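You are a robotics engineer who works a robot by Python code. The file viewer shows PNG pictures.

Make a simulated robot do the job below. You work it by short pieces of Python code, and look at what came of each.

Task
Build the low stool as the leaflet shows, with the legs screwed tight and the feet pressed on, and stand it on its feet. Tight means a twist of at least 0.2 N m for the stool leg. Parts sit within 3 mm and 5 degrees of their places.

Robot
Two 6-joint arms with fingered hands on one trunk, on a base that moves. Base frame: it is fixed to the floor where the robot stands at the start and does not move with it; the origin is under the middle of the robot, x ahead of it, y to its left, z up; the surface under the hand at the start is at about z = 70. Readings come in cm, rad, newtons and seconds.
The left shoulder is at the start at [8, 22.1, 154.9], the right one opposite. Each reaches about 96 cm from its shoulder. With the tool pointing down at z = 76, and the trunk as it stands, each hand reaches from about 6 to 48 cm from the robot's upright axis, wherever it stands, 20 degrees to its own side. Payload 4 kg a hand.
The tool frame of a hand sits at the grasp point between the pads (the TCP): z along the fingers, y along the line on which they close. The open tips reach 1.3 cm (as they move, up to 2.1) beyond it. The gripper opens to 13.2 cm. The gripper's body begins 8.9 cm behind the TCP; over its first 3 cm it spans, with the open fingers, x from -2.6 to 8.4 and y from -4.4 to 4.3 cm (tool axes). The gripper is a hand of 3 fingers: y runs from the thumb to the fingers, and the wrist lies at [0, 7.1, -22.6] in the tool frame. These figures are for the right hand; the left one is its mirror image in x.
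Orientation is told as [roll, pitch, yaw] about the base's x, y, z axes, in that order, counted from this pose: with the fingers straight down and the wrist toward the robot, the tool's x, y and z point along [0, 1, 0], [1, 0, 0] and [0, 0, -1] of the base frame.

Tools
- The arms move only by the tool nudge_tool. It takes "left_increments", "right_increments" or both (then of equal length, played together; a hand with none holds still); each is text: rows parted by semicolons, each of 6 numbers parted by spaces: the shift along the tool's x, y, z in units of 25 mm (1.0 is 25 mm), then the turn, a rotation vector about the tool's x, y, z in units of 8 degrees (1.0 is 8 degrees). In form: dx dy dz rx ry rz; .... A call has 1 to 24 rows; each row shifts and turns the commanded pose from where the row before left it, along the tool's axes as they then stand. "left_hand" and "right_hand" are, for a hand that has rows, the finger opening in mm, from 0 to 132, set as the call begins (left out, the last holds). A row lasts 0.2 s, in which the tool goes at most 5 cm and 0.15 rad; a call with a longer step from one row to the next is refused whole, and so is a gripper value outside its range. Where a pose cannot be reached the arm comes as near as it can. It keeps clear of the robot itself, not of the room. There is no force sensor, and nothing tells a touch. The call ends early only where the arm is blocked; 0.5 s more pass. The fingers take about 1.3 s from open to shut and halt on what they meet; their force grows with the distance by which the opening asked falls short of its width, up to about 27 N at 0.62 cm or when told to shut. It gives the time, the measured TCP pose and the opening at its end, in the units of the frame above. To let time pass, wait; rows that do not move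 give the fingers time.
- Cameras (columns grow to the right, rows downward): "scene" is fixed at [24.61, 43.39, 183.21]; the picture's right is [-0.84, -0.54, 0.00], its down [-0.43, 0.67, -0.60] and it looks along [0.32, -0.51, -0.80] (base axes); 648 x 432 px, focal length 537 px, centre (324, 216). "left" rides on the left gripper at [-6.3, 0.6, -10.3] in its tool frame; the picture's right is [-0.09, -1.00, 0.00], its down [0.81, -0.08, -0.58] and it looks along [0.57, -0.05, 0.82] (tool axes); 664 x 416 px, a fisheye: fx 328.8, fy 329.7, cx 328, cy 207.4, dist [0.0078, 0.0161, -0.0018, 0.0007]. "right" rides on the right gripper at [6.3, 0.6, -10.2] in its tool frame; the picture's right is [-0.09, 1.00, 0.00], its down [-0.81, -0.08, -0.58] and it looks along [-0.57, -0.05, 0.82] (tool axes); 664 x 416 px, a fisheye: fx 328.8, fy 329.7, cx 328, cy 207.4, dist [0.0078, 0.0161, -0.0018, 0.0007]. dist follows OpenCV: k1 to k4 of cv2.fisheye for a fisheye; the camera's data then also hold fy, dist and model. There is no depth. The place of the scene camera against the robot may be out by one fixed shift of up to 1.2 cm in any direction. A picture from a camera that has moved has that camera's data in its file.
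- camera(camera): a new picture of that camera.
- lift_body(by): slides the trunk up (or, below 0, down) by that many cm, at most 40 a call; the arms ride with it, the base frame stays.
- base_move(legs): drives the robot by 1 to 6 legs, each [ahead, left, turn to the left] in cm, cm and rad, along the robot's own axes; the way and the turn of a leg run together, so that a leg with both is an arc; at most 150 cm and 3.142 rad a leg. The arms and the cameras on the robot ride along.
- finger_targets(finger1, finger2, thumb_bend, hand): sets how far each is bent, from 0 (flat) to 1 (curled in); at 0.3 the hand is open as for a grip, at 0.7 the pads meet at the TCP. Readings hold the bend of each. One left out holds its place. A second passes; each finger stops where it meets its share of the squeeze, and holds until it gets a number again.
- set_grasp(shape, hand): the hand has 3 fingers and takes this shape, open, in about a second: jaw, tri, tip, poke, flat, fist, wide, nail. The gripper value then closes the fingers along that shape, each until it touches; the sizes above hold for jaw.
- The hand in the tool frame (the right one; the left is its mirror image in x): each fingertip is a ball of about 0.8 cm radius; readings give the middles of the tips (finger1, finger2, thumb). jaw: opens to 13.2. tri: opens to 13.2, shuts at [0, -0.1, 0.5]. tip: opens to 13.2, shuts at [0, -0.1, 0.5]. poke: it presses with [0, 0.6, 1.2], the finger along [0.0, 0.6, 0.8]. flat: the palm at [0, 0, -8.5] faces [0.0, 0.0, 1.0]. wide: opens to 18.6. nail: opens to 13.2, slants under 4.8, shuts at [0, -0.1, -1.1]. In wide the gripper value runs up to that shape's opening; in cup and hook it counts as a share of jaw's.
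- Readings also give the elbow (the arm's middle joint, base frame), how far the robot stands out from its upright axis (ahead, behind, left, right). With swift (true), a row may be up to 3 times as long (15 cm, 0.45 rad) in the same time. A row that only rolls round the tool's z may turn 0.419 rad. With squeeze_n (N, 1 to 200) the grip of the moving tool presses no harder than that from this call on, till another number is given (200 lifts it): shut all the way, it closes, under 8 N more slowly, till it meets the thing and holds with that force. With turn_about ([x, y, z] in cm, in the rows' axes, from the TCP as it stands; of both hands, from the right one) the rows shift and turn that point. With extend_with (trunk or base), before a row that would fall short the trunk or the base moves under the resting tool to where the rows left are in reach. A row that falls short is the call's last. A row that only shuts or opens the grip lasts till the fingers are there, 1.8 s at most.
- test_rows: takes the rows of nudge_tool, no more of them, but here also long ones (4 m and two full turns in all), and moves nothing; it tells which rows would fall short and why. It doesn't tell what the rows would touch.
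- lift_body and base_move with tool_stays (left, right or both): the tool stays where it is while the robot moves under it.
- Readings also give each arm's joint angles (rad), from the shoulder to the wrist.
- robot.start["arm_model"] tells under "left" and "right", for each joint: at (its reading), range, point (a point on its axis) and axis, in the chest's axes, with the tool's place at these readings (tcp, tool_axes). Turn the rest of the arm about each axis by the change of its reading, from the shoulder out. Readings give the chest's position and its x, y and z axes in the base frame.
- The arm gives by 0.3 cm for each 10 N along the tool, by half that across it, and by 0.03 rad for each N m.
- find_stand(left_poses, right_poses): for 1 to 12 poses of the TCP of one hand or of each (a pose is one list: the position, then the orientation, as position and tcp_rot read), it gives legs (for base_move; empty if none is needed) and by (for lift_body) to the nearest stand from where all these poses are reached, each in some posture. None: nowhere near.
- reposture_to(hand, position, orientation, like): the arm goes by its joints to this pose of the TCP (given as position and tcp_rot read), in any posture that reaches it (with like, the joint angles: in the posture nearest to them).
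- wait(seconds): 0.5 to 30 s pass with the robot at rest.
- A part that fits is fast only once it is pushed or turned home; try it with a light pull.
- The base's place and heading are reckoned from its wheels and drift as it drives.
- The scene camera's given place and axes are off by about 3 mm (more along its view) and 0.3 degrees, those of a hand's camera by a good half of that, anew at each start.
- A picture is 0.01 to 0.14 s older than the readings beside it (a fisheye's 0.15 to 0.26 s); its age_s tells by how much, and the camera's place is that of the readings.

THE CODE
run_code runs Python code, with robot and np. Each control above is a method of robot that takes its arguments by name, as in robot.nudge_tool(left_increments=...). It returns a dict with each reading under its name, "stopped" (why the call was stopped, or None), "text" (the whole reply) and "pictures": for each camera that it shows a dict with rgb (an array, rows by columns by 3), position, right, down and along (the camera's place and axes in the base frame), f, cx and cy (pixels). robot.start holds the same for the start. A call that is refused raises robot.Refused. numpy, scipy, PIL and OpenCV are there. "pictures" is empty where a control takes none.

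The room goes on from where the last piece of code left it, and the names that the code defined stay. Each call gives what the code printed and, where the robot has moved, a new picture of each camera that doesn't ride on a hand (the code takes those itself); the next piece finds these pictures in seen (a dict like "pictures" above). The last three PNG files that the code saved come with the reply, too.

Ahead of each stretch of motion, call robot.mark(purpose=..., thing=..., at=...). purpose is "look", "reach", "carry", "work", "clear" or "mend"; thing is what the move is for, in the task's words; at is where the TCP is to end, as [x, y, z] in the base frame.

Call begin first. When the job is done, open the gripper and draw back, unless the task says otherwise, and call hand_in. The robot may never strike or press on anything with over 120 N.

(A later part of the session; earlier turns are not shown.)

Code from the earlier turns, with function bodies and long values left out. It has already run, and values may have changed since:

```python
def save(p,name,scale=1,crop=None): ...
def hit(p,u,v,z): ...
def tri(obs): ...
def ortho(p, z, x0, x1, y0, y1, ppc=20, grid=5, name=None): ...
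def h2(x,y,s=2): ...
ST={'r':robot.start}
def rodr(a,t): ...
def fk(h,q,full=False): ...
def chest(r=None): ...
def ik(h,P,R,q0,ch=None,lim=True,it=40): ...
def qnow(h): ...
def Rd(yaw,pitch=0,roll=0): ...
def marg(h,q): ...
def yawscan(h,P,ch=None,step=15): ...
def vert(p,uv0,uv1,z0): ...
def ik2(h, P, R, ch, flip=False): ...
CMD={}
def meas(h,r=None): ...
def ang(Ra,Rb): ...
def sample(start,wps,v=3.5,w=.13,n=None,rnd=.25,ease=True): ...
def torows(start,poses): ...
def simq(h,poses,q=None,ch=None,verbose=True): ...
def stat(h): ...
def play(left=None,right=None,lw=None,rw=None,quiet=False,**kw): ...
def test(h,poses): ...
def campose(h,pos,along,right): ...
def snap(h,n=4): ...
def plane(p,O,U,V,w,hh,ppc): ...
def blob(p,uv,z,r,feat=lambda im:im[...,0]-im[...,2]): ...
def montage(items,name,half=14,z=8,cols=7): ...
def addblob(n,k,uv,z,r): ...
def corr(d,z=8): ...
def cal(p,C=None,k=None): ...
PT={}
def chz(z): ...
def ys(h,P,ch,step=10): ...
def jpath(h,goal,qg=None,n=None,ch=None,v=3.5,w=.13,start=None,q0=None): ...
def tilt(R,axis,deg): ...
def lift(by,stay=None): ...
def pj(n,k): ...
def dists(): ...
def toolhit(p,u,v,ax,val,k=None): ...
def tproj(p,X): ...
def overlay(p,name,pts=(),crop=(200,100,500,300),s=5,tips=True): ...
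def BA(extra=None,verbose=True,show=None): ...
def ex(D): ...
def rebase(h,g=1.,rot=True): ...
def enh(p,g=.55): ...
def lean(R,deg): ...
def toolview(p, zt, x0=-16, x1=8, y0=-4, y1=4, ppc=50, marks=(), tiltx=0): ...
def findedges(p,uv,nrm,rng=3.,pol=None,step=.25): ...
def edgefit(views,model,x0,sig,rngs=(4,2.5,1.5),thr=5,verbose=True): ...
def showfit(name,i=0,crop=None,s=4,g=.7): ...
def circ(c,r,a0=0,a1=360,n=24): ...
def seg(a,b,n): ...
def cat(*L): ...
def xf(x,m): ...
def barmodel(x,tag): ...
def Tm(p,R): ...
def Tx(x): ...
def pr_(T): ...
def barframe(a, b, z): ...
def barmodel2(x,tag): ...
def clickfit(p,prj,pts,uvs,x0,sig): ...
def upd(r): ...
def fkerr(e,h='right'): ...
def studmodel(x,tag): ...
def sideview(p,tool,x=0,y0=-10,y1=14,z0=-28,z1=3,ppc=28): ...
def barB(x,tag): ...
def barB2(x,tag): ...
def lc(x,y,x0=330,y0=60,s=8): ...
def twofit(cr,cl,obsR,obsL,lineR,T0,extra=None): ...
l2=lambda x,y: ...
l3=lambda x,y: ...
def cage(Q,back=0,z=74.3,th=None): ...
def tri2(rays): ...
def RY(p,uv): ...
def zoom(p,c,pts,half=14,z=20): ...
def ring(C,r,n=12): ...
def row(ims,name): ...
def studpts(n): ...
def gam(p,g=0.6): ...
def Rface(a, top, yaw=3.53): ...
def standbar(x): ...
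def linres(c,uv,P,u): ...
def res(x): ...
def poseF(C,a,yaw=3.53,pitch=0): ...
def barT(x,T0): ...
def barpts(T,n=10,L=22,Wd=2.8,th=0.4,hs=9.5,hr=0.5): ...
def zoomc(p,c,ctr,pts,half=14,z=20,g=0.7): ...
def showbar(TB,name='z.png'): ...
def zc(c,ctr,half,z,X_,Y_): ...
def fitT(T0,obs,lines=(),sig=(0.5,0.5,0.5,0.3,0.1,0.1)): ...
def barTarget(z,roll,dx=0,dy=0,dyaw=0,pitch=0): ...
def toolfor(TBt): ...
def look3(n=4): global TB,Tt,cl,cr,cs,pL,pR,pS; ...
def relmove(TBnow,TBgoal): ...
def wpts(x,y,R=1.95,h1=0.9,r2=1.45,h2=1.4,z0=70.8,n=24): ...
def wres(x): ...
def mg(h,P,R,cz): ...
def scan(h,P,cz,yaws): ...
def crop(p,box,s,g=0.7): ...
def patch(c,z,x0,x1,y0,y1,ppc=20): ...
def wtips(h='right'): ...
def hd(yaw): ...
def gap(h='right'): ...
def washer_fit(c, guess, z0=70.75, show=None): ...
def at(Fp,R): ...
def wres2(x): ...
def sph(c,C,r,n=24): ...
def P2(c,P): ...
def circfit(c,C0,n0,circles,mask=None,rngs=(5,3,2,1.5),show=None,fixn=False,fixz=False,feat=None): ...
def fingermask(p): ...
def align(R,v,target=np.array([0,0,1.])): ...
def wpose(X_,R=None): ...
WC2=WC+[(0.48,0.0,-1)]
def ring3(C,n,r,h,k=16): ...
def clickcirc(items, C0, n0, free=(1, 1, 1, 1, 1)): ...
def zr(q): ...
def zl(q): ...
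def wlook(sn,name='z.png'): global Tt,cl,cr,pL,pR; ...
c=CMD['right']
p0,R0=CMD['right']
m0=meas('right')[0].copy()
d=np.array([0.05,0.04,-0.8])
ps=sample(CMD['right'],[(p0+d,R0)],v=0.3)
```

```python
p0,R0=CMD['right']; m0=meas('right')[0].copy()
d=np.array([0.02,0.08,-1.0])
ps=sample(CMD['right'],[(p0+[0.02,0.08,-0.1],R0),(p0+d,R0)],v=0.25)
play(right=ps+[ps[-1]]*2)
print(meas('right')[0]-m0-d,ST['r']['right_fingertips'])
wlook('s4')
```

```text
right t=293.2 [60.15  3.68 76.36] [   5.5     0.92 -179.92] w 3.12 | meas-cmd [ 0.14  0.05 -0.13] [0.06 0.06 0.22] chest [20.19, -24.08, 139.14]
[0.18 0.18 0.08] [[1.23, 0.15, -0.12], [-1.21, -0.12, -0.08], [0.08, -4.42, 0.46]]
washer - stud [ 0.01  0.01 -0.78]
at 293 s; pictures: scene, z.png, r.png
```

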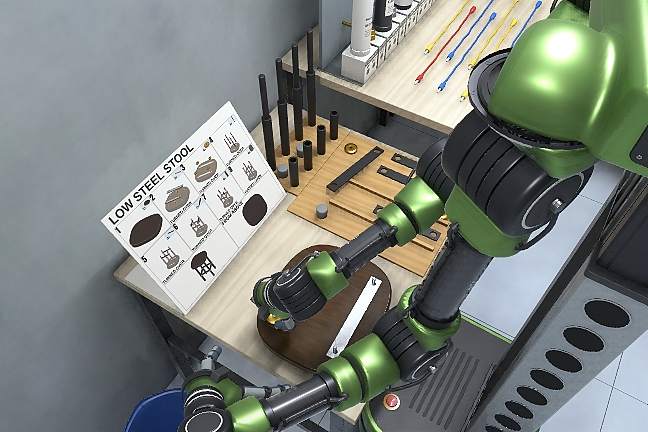

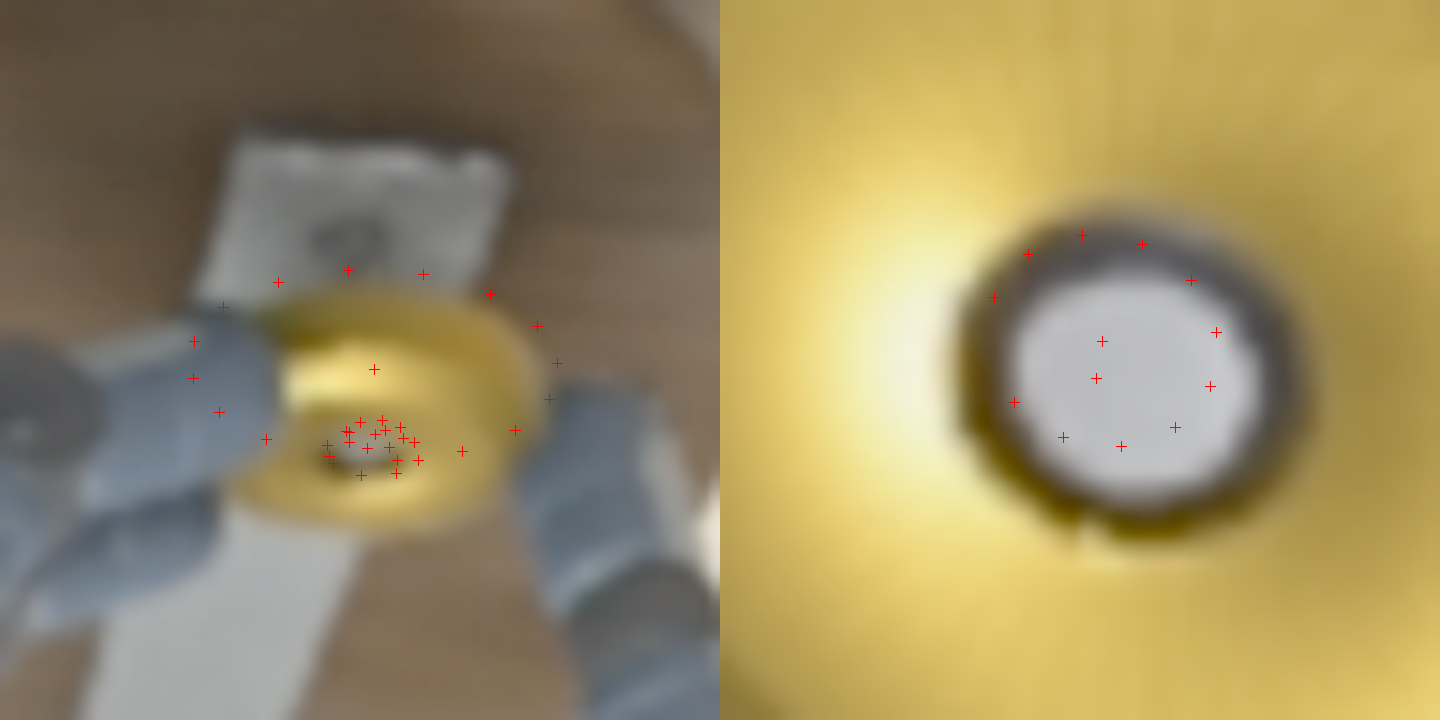

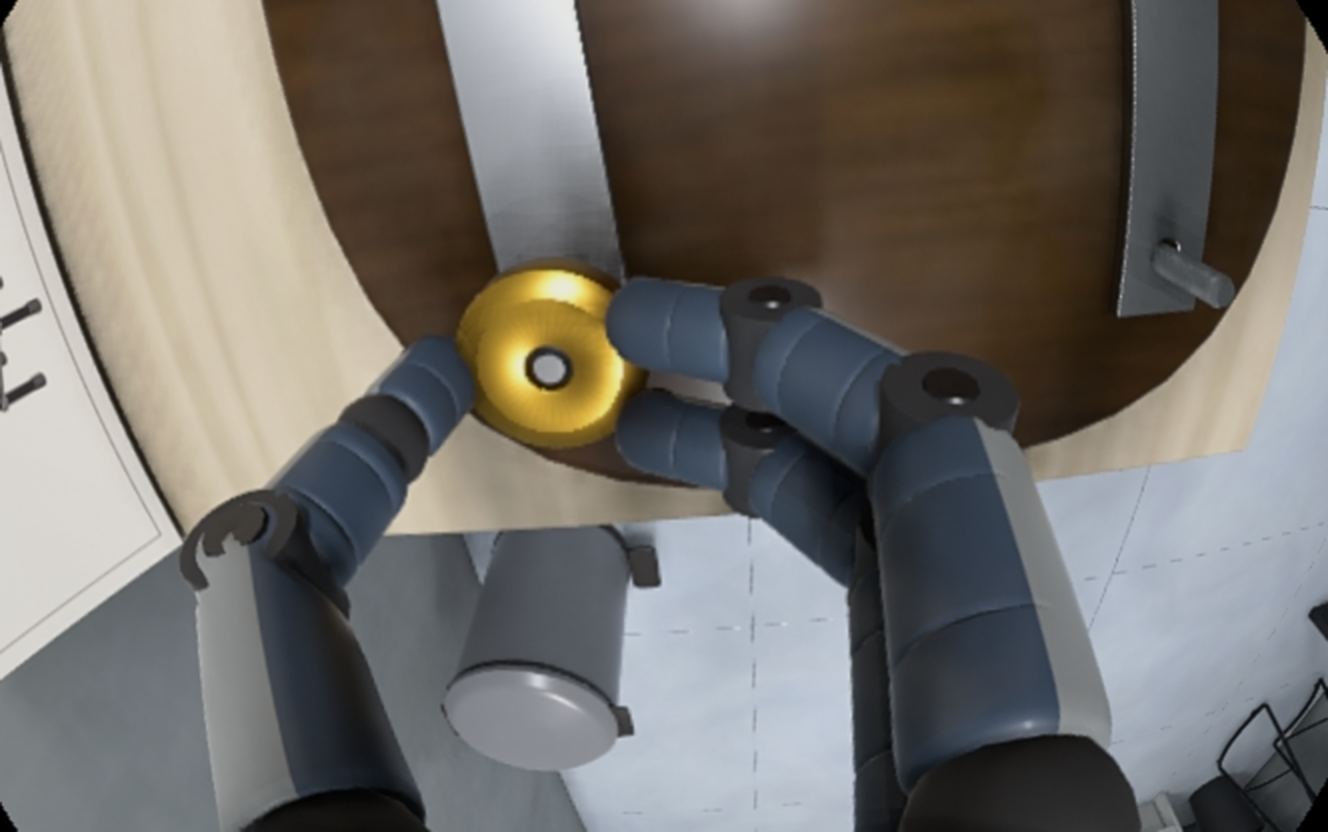

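```python
p0,R0=CMD['right']
ps=sample(CMD['right'],[(p0+[-0.02,-0.02,-1.45],R0)],v=0.5)
play(right=ps)
robot.mark(purpose='clear',thing='washer',at=[float(v) for v in p0+[-0.3,0,3]])
upd(robot.finger_targets(finger1=0.762,finger2=0.762,thumb_bend=0.39,hand='right'))
print(ST['r']['right_fingertips'])
pL=snap('left',3); save(gam(pL),'l.png',8,crop=(350,60,450,150))
tips=np.array(ST['r']['right_fingertips']); fm=(tips[0]+tips[1])/2; fm[0]=0
p0,R0=CMD['right']; off=np.zeros(3)
yaw=108; Rg=lean(Rd(yaw),-6.8); Wc=np.array([75.85,-53.0,0]); F0=Wc+2.6*hd(yaw)
wps=[(p0+[-0.35,0,0.6],R0),(p0+[-0.35,-0.5,4.5],R0),(np.array([66,-22,81.5]),lean(Rd(150),-4)),at(F0+[-1,2,79.0],Rg),at(F0+[0,0,75.0],Rg)]
ps=sample(CMD['right'],wps,v=3.4,w=0.12); print(len(ps)); o=simq('right',ps+[at(F0+[0,0,71.4],Rg)])
pS=snap('scene',6); o=ortho(cal(pS),71.3,60,90,-62,-30,ppc=24,grid=2,name='o.png')
```

```text
right t=294.5 [60.1   3.65 74.9 ] [   5.5     0.92 -179.92] w 3.12 | meas-cmd [ 0.11  0.04 -0.14] [0.06 0.06 0.22] chest [20.05, -24.21, 138.89]
[[1.26, -0.35, -0.28], [-1.16, -0.39, -0.26], [-0.02, -5.52, 0.62]]
20
right 21 rows; err 0.01 margin (0.51, 'row', 14, 'joint', 4) max dq 0.20 q [-0.12  0.22  1.14 -0.84 -1.29 -1.55]
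at 295 s; pictures: scene, l.png, o.png
```

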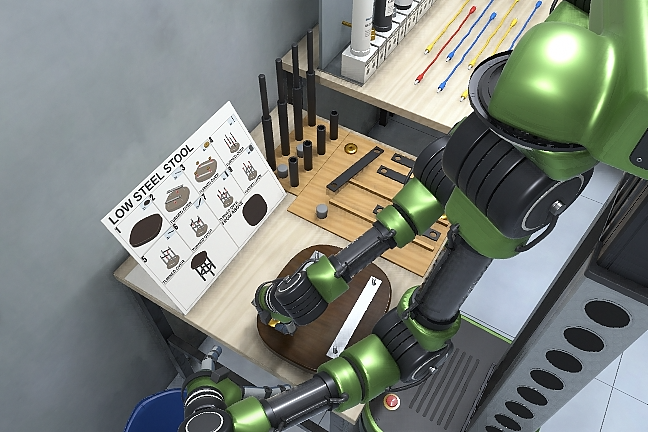

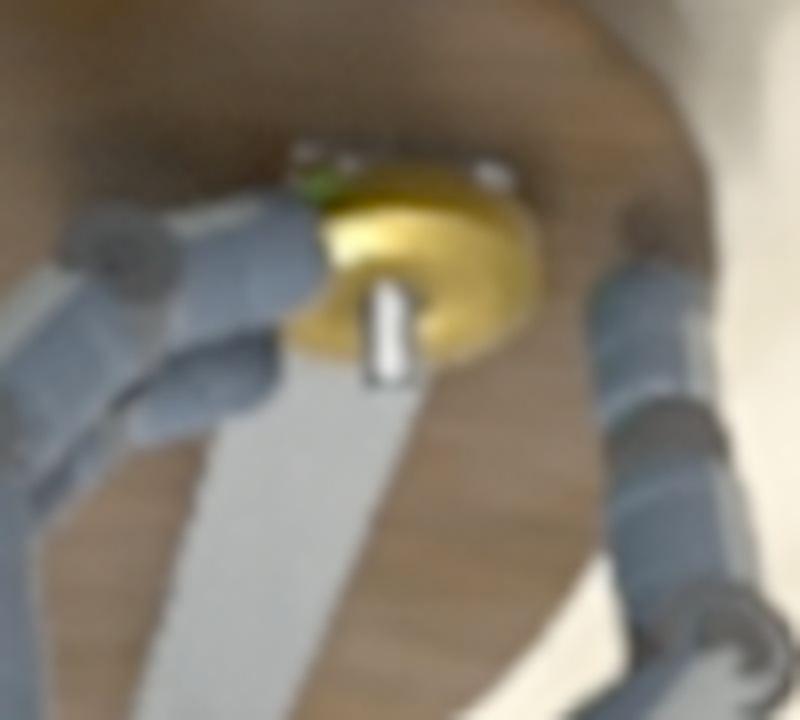

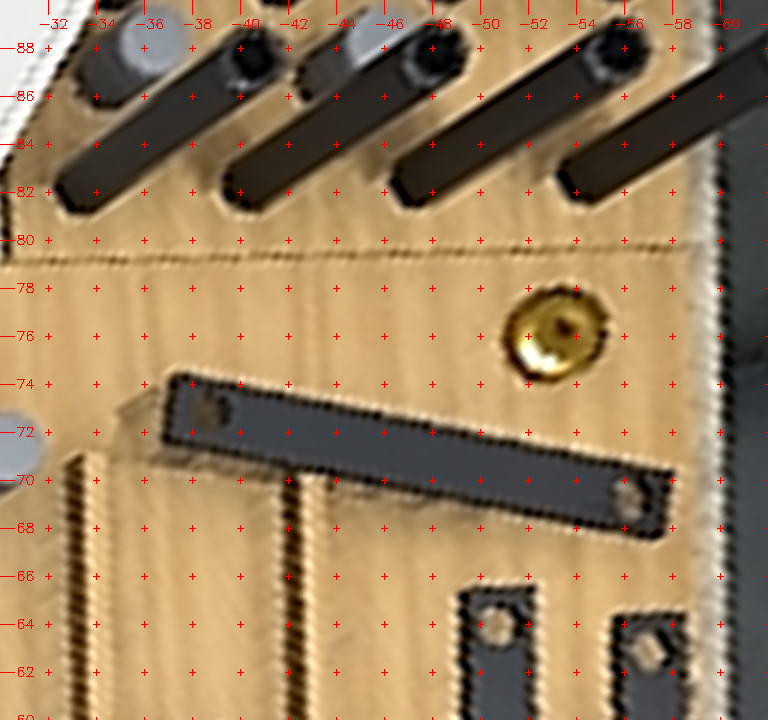

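```python
yaw=100; Rg=lean(Rd(yaw),-6.8); F0=Wc+2.6*hd(yaw)
wps=[(p0+[-0.35,0,0.6],R0),(p0+[-0.35,-0.5,4.5],R0),(np.array([66,-22,81.5]),lean(Rd(145),-4)),at(F0+[-1,2,78.5],Rg),at(F0+[0,0,74.3],Rg)]
ps=sample(CMD['right'],wps,v=3.4,w=0.12)
robot.mark(purpose='reach',thing='washer',at=[float(v) for v in at(F0+[0,0,71.6],Rg)[0]])
play(right=ps+[ps[-1]]*3)
print(ST['r']['right_fingertips'],wtips(),gap())
pR=snap('right',4); cr=cal(pR); save(pR,'r.png',2); print(washer_fit(cr,Wc))
```

```text
right t=300.1 [ 75.75 -50.18  73.83] [  0.17   6.7  100.38] w 4.4 | meas-cmd [ 0.41 -0.07 -0.16] [0.06 0.19 0.36] chest [20.14, -24.37, 138.87]
[[1.26, -0.35, -0.28], [-1.22, -0.29, -0.27], [0.0, -6.02, 0.43]] [[ 74.57 -50.72  74.15]
 [ 77.   -50.21  74.13]
 [ 76.84 -56.11  74.11]] 5.7434332067152996
(array([ 75.95, -53.16]), 0.5417776107788086)
at 300 s; pictures: scene, r.png
```

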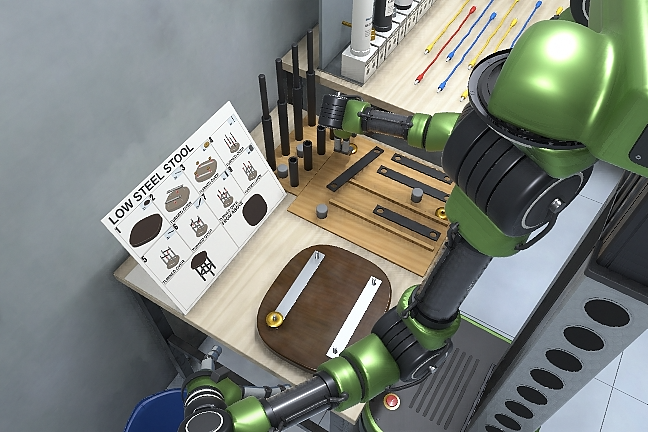

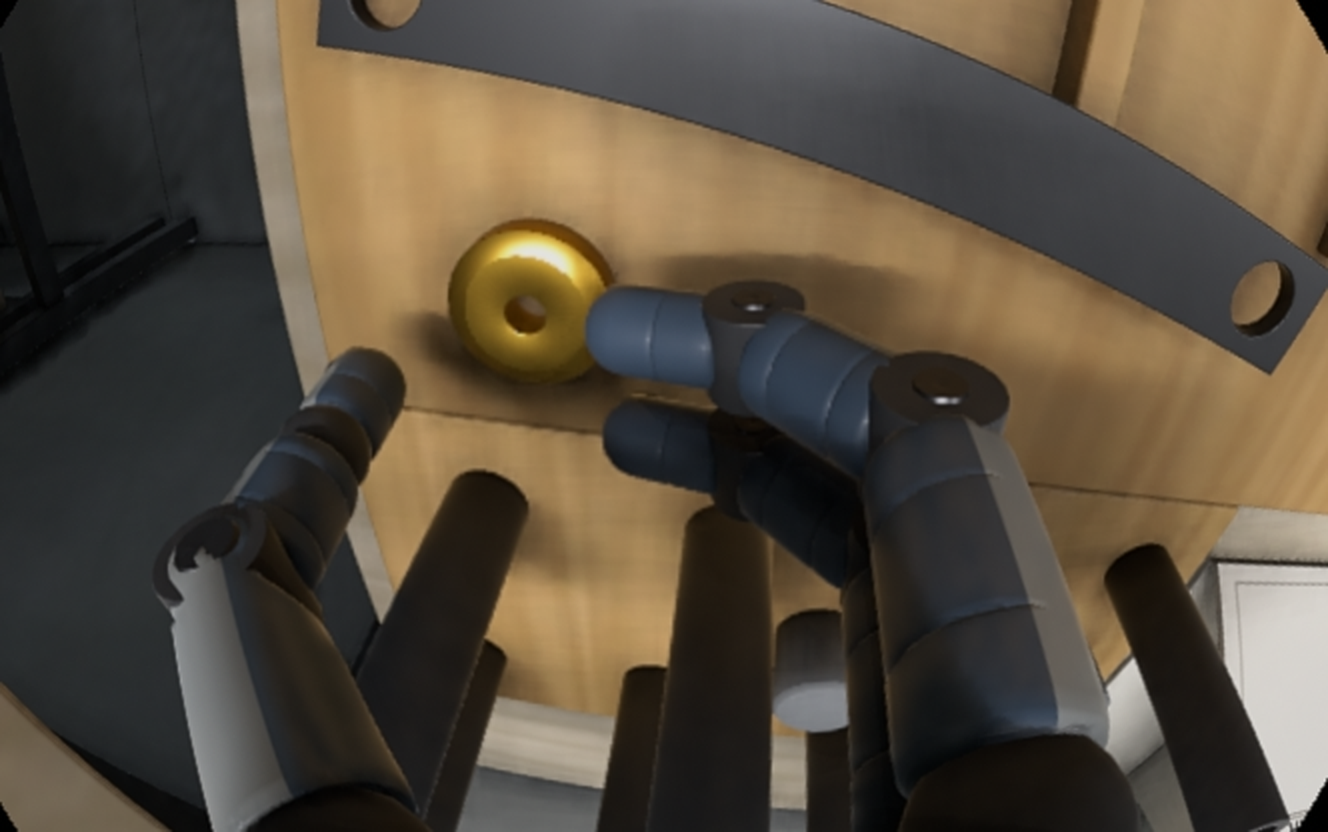

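```python
KEEP={}; KEEP['w4hover']=pR
def lowpinch(Wc,yaw,zf=71.5,sq=12,back=2.45,lam=None,lift_=1.6):
    global fm,off,pR
    tips=np.array(ST['r']['right_fingertips']); fm=(tips[0]+tips[1])/2; fm[0]=0
    if lam is None: lam=-np.degrees(np.arcsin((0.40-fm[2]-0.05)/4.6))
    Rg=lean(Rd(yaw),lam); rebase('right',0.7); off=np.zeros(3)
    F0=np.r_[Wc[:2],0]+back*hd(yaw)
    ps=sample(CMD['right'],[at(F0+[0,0,zf+1.3],Rg)],v=0.8,w=0.05); ps+=sample(ps[-1],[at(F0+[0,0,zf],Rg)],v=0.45)
    play(right=ps+[ps[-1]],squeeze_n=sq); print(lam,wtips())
    upd(robot.finger_targets(thumb_bend=0.58,hand='right')); stat('right'); print(ST['r']['right_fingertips'],wtips(),gap())
    pR=snap('right',2); a=crop(pR,(160,100,400,280),3)
    if 4.25<gap()<4.85:
        g=CMD['right']; ps=sample(g,[(g[0]+[0,0,lift_],g[1])],v=0.5); play(right=ps+[ps[-1]]*2)
        print(ST['r']['right_fingertips'],gap())
    pR=snap('right',4); row([a,crop(pR,(160,100,400,280),3)],'z.png')
lowpinch(np.array([75.95,-53.16]),100)
```

```text
right t=302.5 [ 75.69 -50.29  71.18] [-0.17  7.96 99.87] w 4.33 | meas-cmd [ 0.21  0.18 -0.  ] [-0.12 -0.19 -0.11] chest [20.01, -24.21, 138.91]
-7.808905626792035 [[ 74.52 -50.9   71.54]
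 [ 76.93 -50.33  71.49]
 [ 76.72 -56.22  71.59]]
right t=303.9 [ 75.64 -50.46  71.48] [-0.11  8.31 99.87] w 3.25 | meas-cmd [0.16 0.01 0.3 ] [-0.47 -0.2  -0.12] chest [20.0, -24.23, 138.91]
[[1.25, -0.12, -0.16], [-1.21, -0.26, -0.15], [-0.01, -4.56, 0.49]] [[ 74.42 -50.77  71.65]
 [ 76.87 -50.48  71.67]
 [ 76.44 -54.97  71.65]] 4.417343658806726
right t=305.4 [ 75.56 -50.35  72.57] [-0.06  7.73 99.92] w 3.01 | meas-cmd [ 0.08  0.12 -0.21] [ 0.08 -0.04 -0.07] chest [20.02, -24.32, 138.96]
[[1.17, 0.25, 0.1], [-1.2, -0.06, -0.2], [0.06, -4.24, 0.39]] 4.357272656146273
at 305 s; pictures: scene, z.png
```

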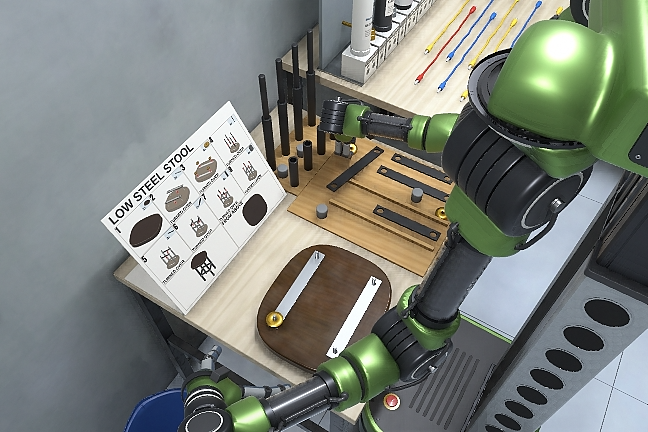

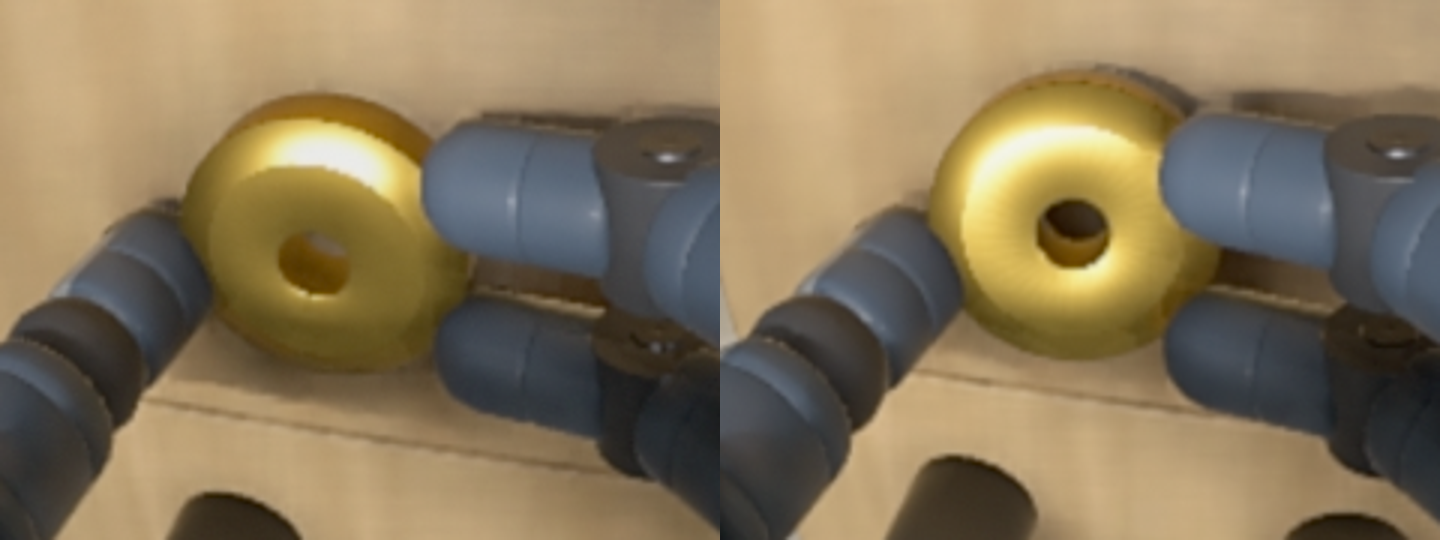

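```python
a=crop(pR,(160,100,400,280),3)
robot.mark(purpose='carry',thing='washer',at=[62.0,-14.0,75.0])
g=CMD['right']; ps=sample(g,[(g[0]+[0,0,0.8],g[1])],v=0.4); play(right=ps+[ps[-1]]*2)
print(ST['r']['right_fingertips'],gap())
pR=snap('right',6); row([a,crop(pR,(160,100,400,280),3)],'z2.png')
cr=cal(pR); Tt=Tm(*meas('right'))
C0=(Tt@np.r_[0.3,-1.95,1.3,1])[:3]; n0=Tt[:3,:3]@np.array([0.25,0,-1])
C,n,e,k=circfit(cr,C0,n0,WC2,fingermask(pR),rngs=(6,4,2.5,1.5,1.2),show='z.png'); print(C,n,e,k,(np.linalg.inv(Tt)@np.r_[C,1])[:3],Tt[:3,:3].T@n)
for t in wtips(): l=t-C; print('r %.2f h %.2f'%(np.linalg.norm(l-(l@n)*n),l@n))
```

```text
right t=306.8 [ 75.51 -50.38  73.56] [ 0.    7.73 99.92] w 3.02 | meas-cmd [ 0.03  0.09 -0.02] [ 0.07  0.01 -0.08] chest [20.02, -24.33, 138.96]
[[1.17, 0.25, 0.1], [-1.26, -0.13, -0.1], [0.06, -4.24, 0.39]] 4.317649823688808
[ 75.63 -52.52  72.37] [-0.17  0.18  0.97] 0.3173390481317633 89 [ 0.25 -1.95  1.47] [ 0.14  0.07 -0.99]
r 2.21 h 1.64
r 2.42 h 1.48
r 2.38 h 0.87
at 307 s; pictures: scene, z2.png, z.png
```

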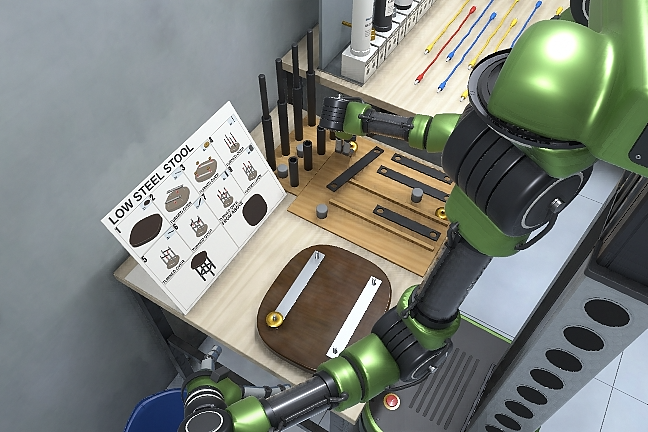

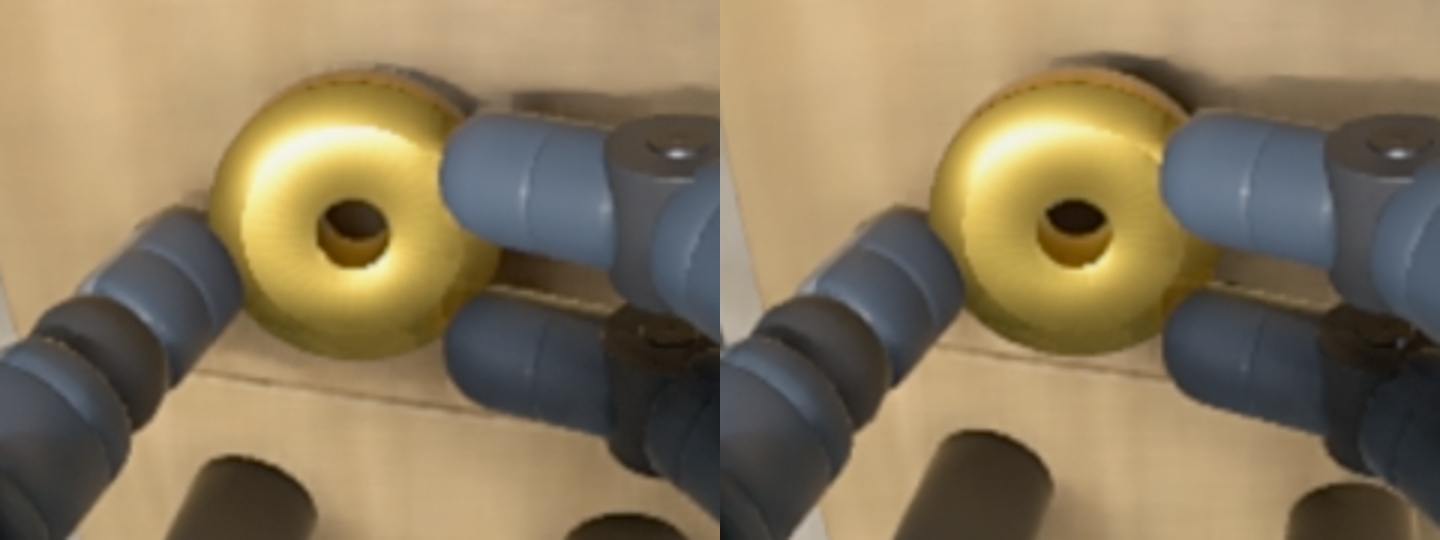

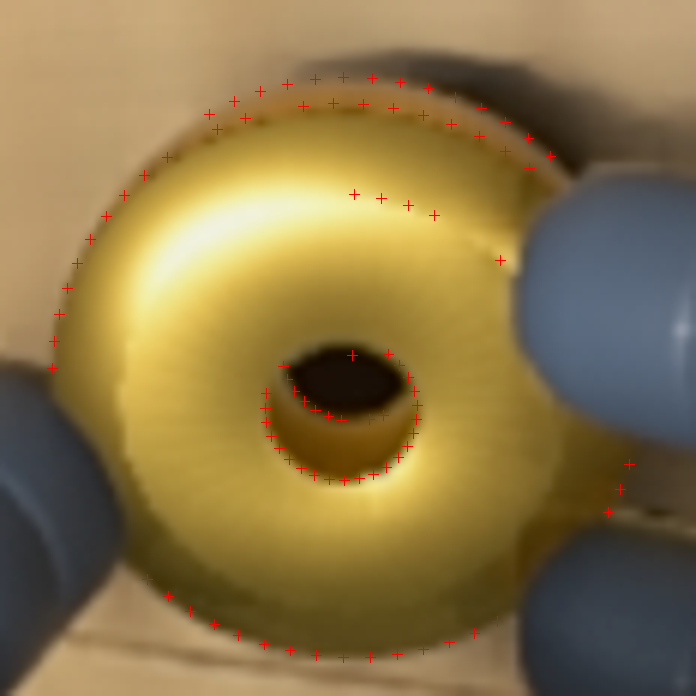

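```python
Wtool=(np.linalg.inv(Tt)@np.r_[C,1])[:3]; Wn=Tt[:3,:3].T@n; Wn=Wn*[1,0.6,1]; Wn/=np.linalg.norm(Wn)
RA=pR
rebase('right',0.7)
Rp=align(Rd(106),Wn)
ps=sample(CMD['right'],[wpose([75.3,-51.5,73.0])],v=0.5,w=0.05); play(right=ps+[ps[-1]]*2)
print(ST['r']['right_fingertips'],gap())
pR=snap('right',6); row([crop(RA,(210,120,350,240),6),crop(pR,(210,120,350,240),6)],'z2.png')
```

```text
right t=308.8 [ 75.19 -49.68  74.42] [  7.68  -2.52 106.  ] w 3.02 | meas-cmd [-0.03 -0.12 -0.09] [ 0.06 -0.16  0.16] chest [20.03, -24.33, 138.96]
[[1.17, 0.25, 0.1], [-1.26, -0.13, -0.1], [0.06, -4.24, 0.39]] 4.317649823688808
at 309 s; pictures: scene, z2.png
```

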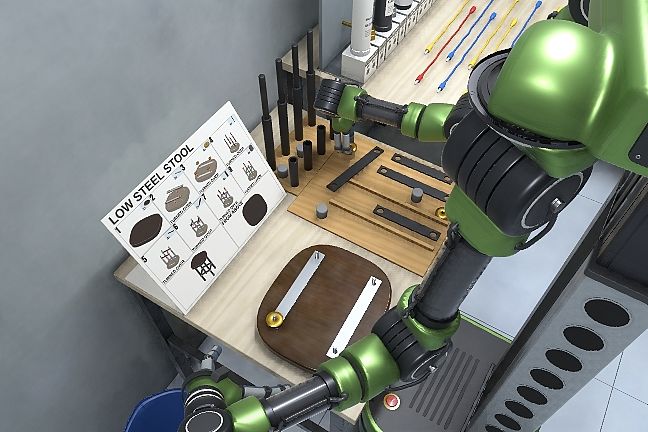

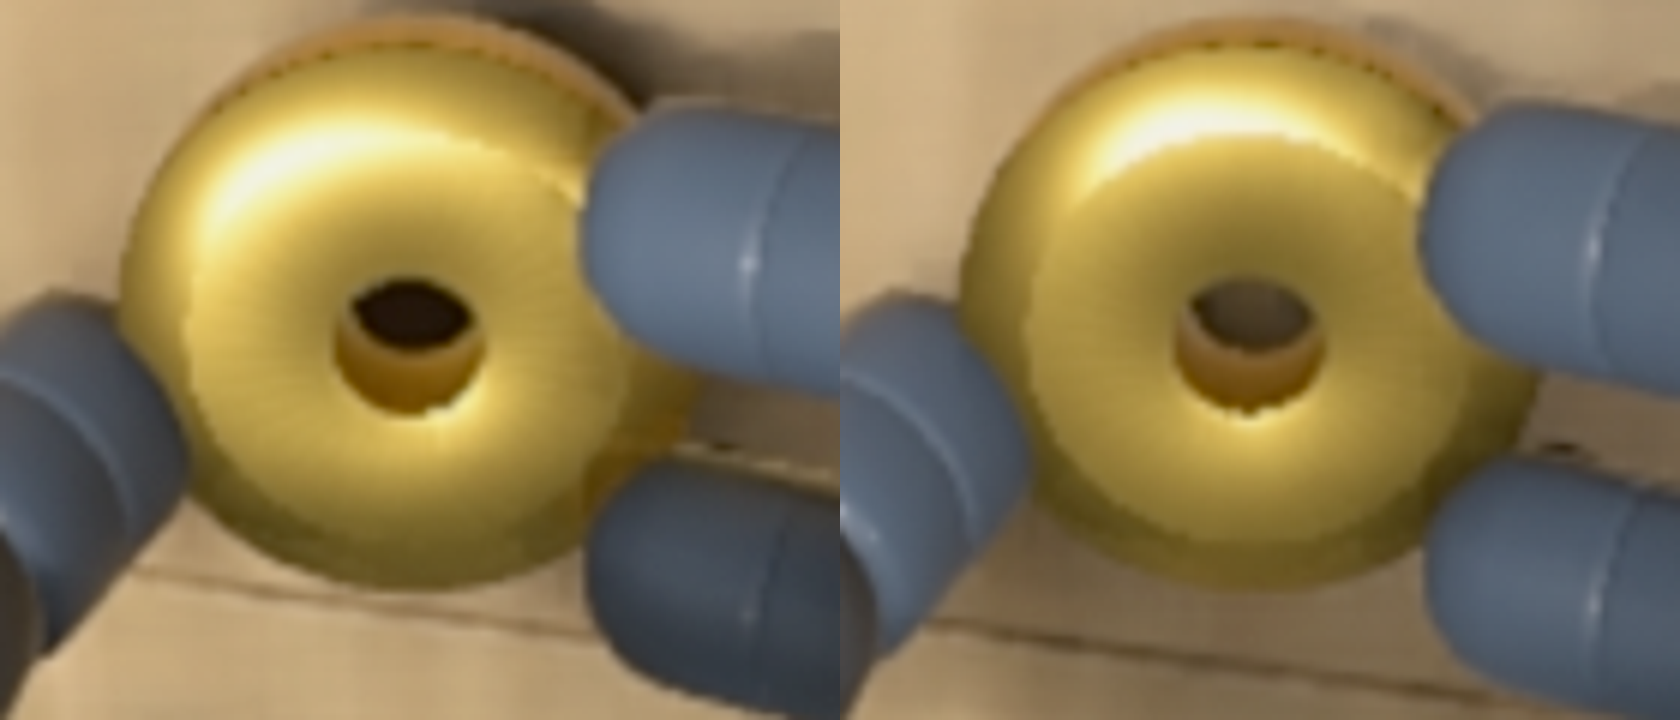

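```python
S=PT['s2']; Rp=align(Rd(165),Wn); c=CMD['right']
robot.mark(purpose='carry',thing='washer',at=[float(v) for v in wpose(S+[0,0,-2.3])[0]])
wps=[wpose([74.5,-49,76.0],c[1]),wpose([66,-24,78.0],align(Rd(155),Wn)),wpose(S+[0,0,1.9])]
ps=sample(c,wps,v=2.8,w=0.1); ps+=sample(ps[-1],[wpose(S+[0,0,0.5])],v=0.5); print(len(ps)); simq('right',ps+[wpose(S+[0,0,-2.3])])
play(right=ps+[ps[-1]]*3)
print(ST['r']['right_fingertips'],gap())
wlook('s2')
```

```text
21
right 22 rows; err 0.00 margin (0.434, 'row', 2, 'joint', 4) max dq 0.10 q [-0.9   0.24  1.28 -0.66 -1.38 -1.95]
right t=313.7 [ 61.63 -14.81  77.75] [  7.91  -2.23 164.95] w 3.02 | meas-cmd [ 0.03 -0.19 -0.24] [-0.13 -0.25  0.13] chest [20.18, -24.21, 138.89]
[[1.17, 0.25, 0.1], [-1.26, -0.13, -0.1], [0.06, -4.24, 0.39]] 4.317649823688808
washer - stud [ 0.03 -0.19  0.27]
at 314 s; pictures: scene, z.png, r.png
```

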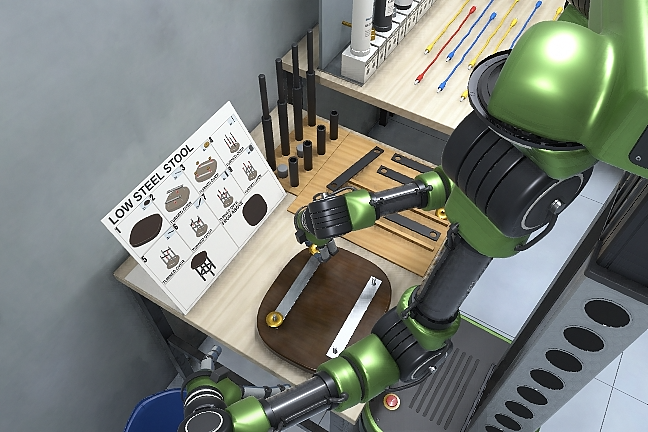

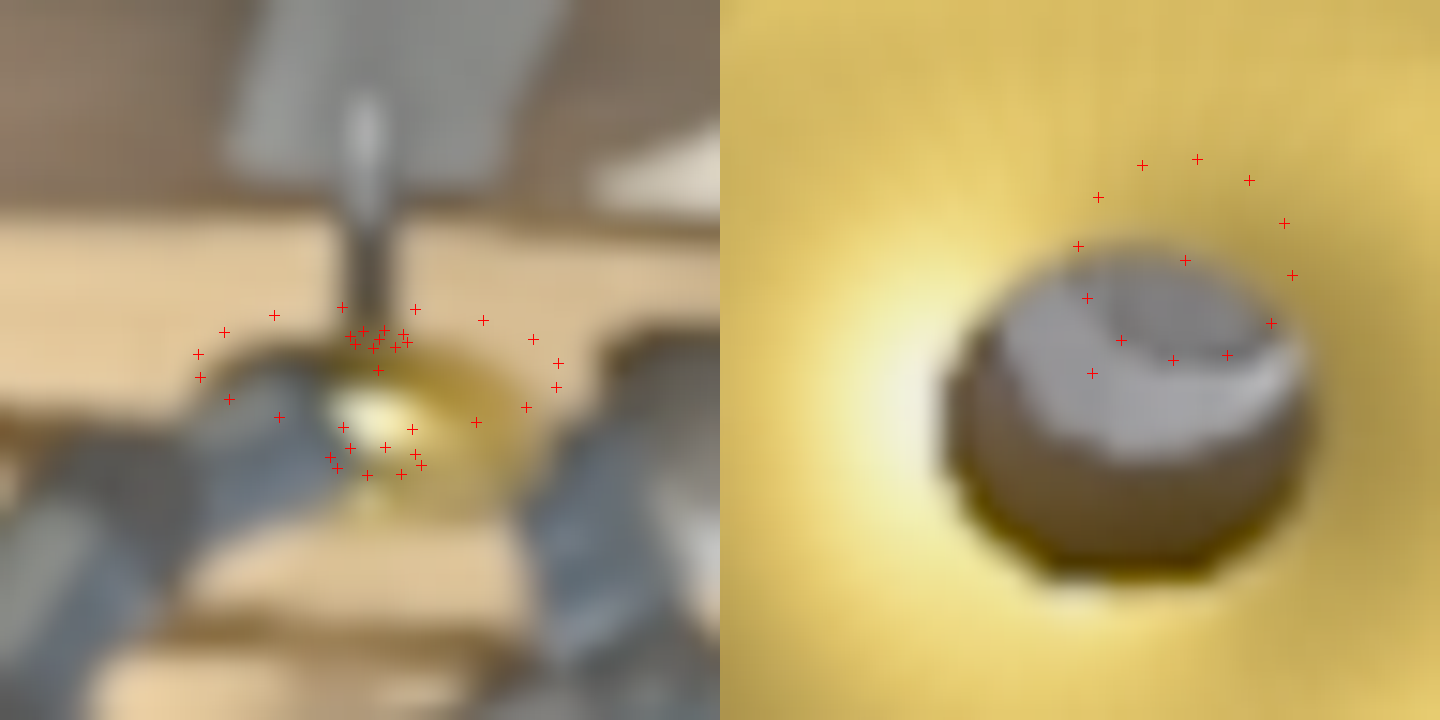

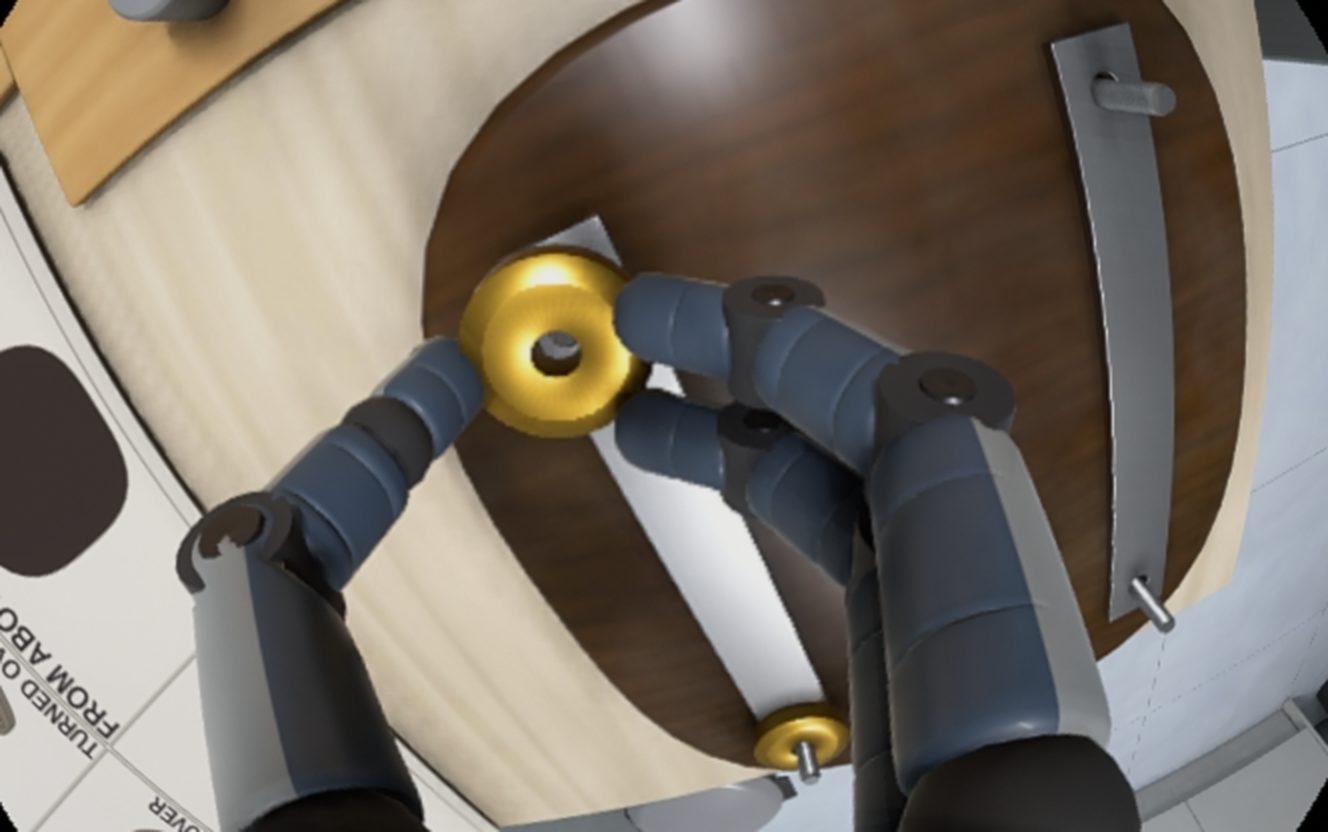

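```python
import inspect
g=CMD['right']
robot.mark(purpose='carry',thing='washer',at=[61.5,-14.6,75.5])
ps=sample(g,[(g[0]+[-0.07,0,-0.3],g[1])],n=2)
play(right=ps+[ps[-1]]*2)
wlook('s2')
```

```text
right t=314.7 [ 61.62 -14.7   77.49] [  7.91  -2.23 164.95] w 3.02 | meas-cmd [ 0.09 -0.08 -0.2 ] [-0.13 -0.25  0.13] chest [20.17, -24.22, 138.89]
washer - stud [ 0.02 -0.08  0.01]
at 315 s; pictures: scene, z.png, r.png
```

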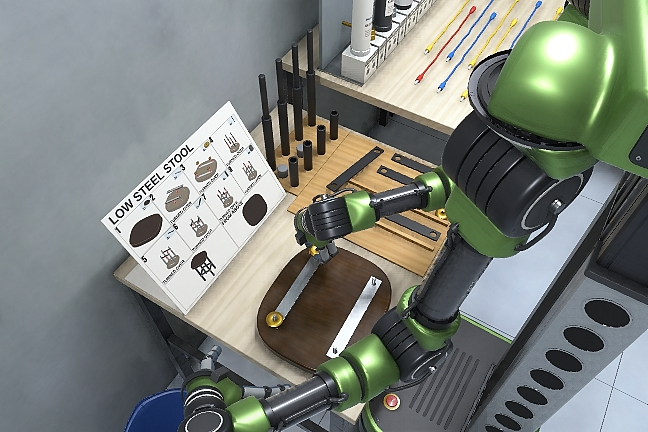

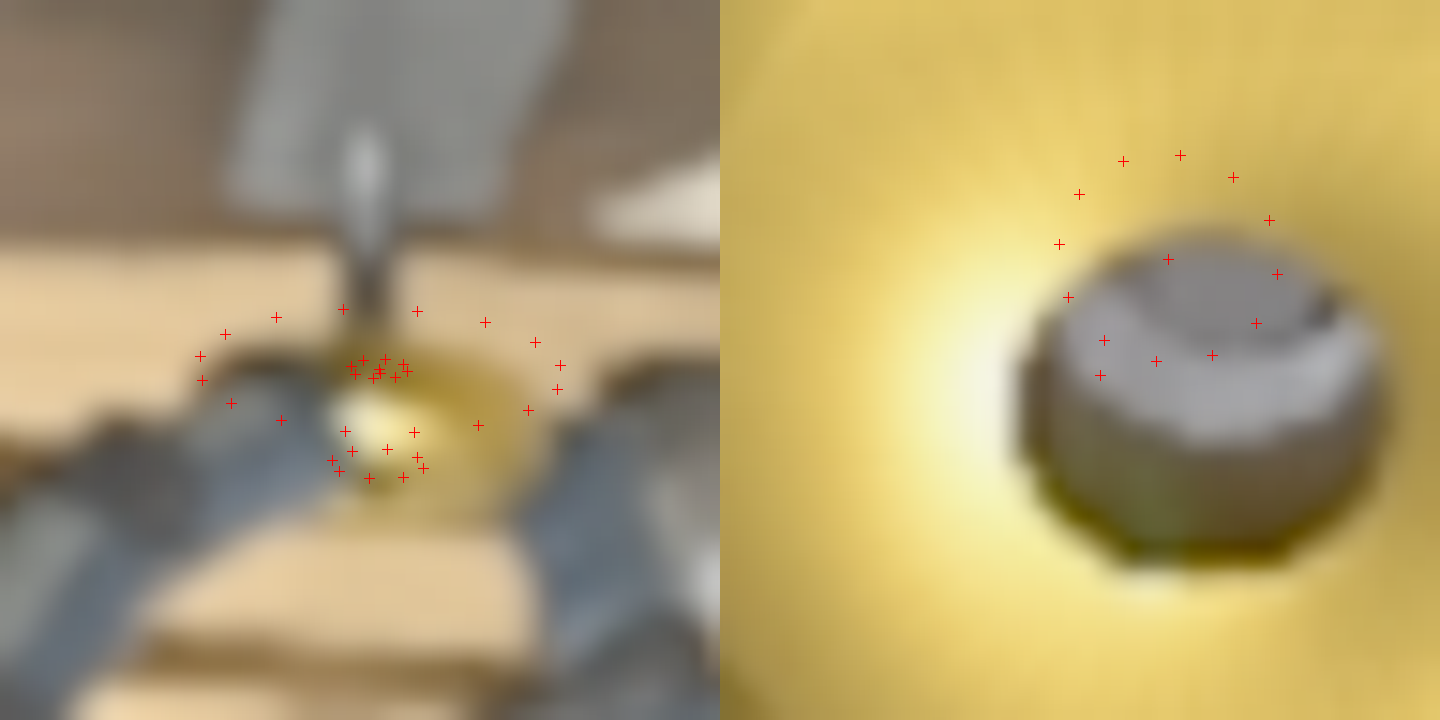

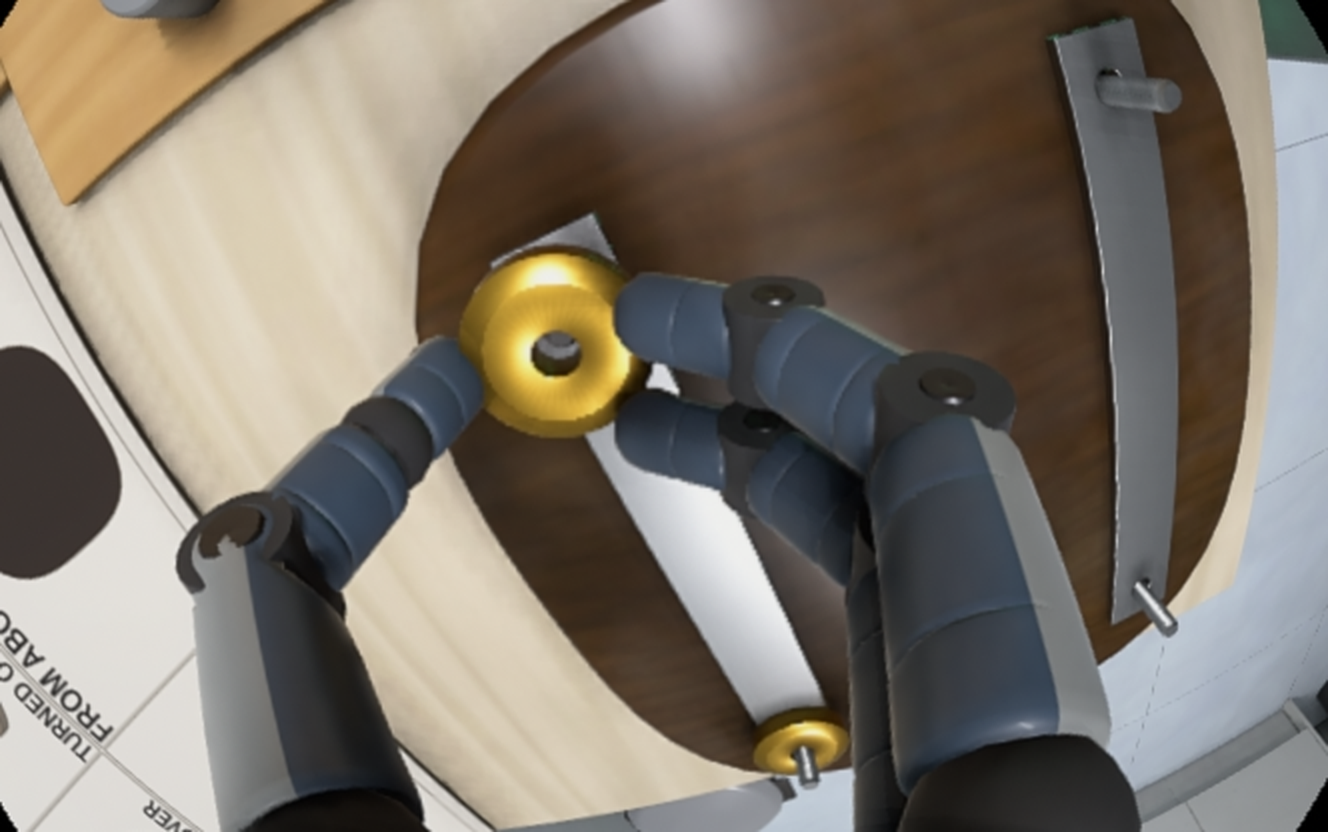

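```python
g=CMD['right']
ps=sample(g,[(g[0]+[-0.02,0,-1.0],g[1])],v=0.35)
play(right=ps+[ps[-1]]*2)
wlook('s2'); print(gap())
```

```text
right t=316.2 [ 61.64 -14.51  76.42] [  7.91  -2.23 164.95] w 3.02 | meas-cmd [ 0.13  0.11 -0.27] [-0.13 -0.25  0.13] chest [20.18, -24.22, 138.89]
washer - stud [ 0.04  0.11 -1.06]
4.317649823688808
at 316 s; pictures: scene, z.png, r.png
```

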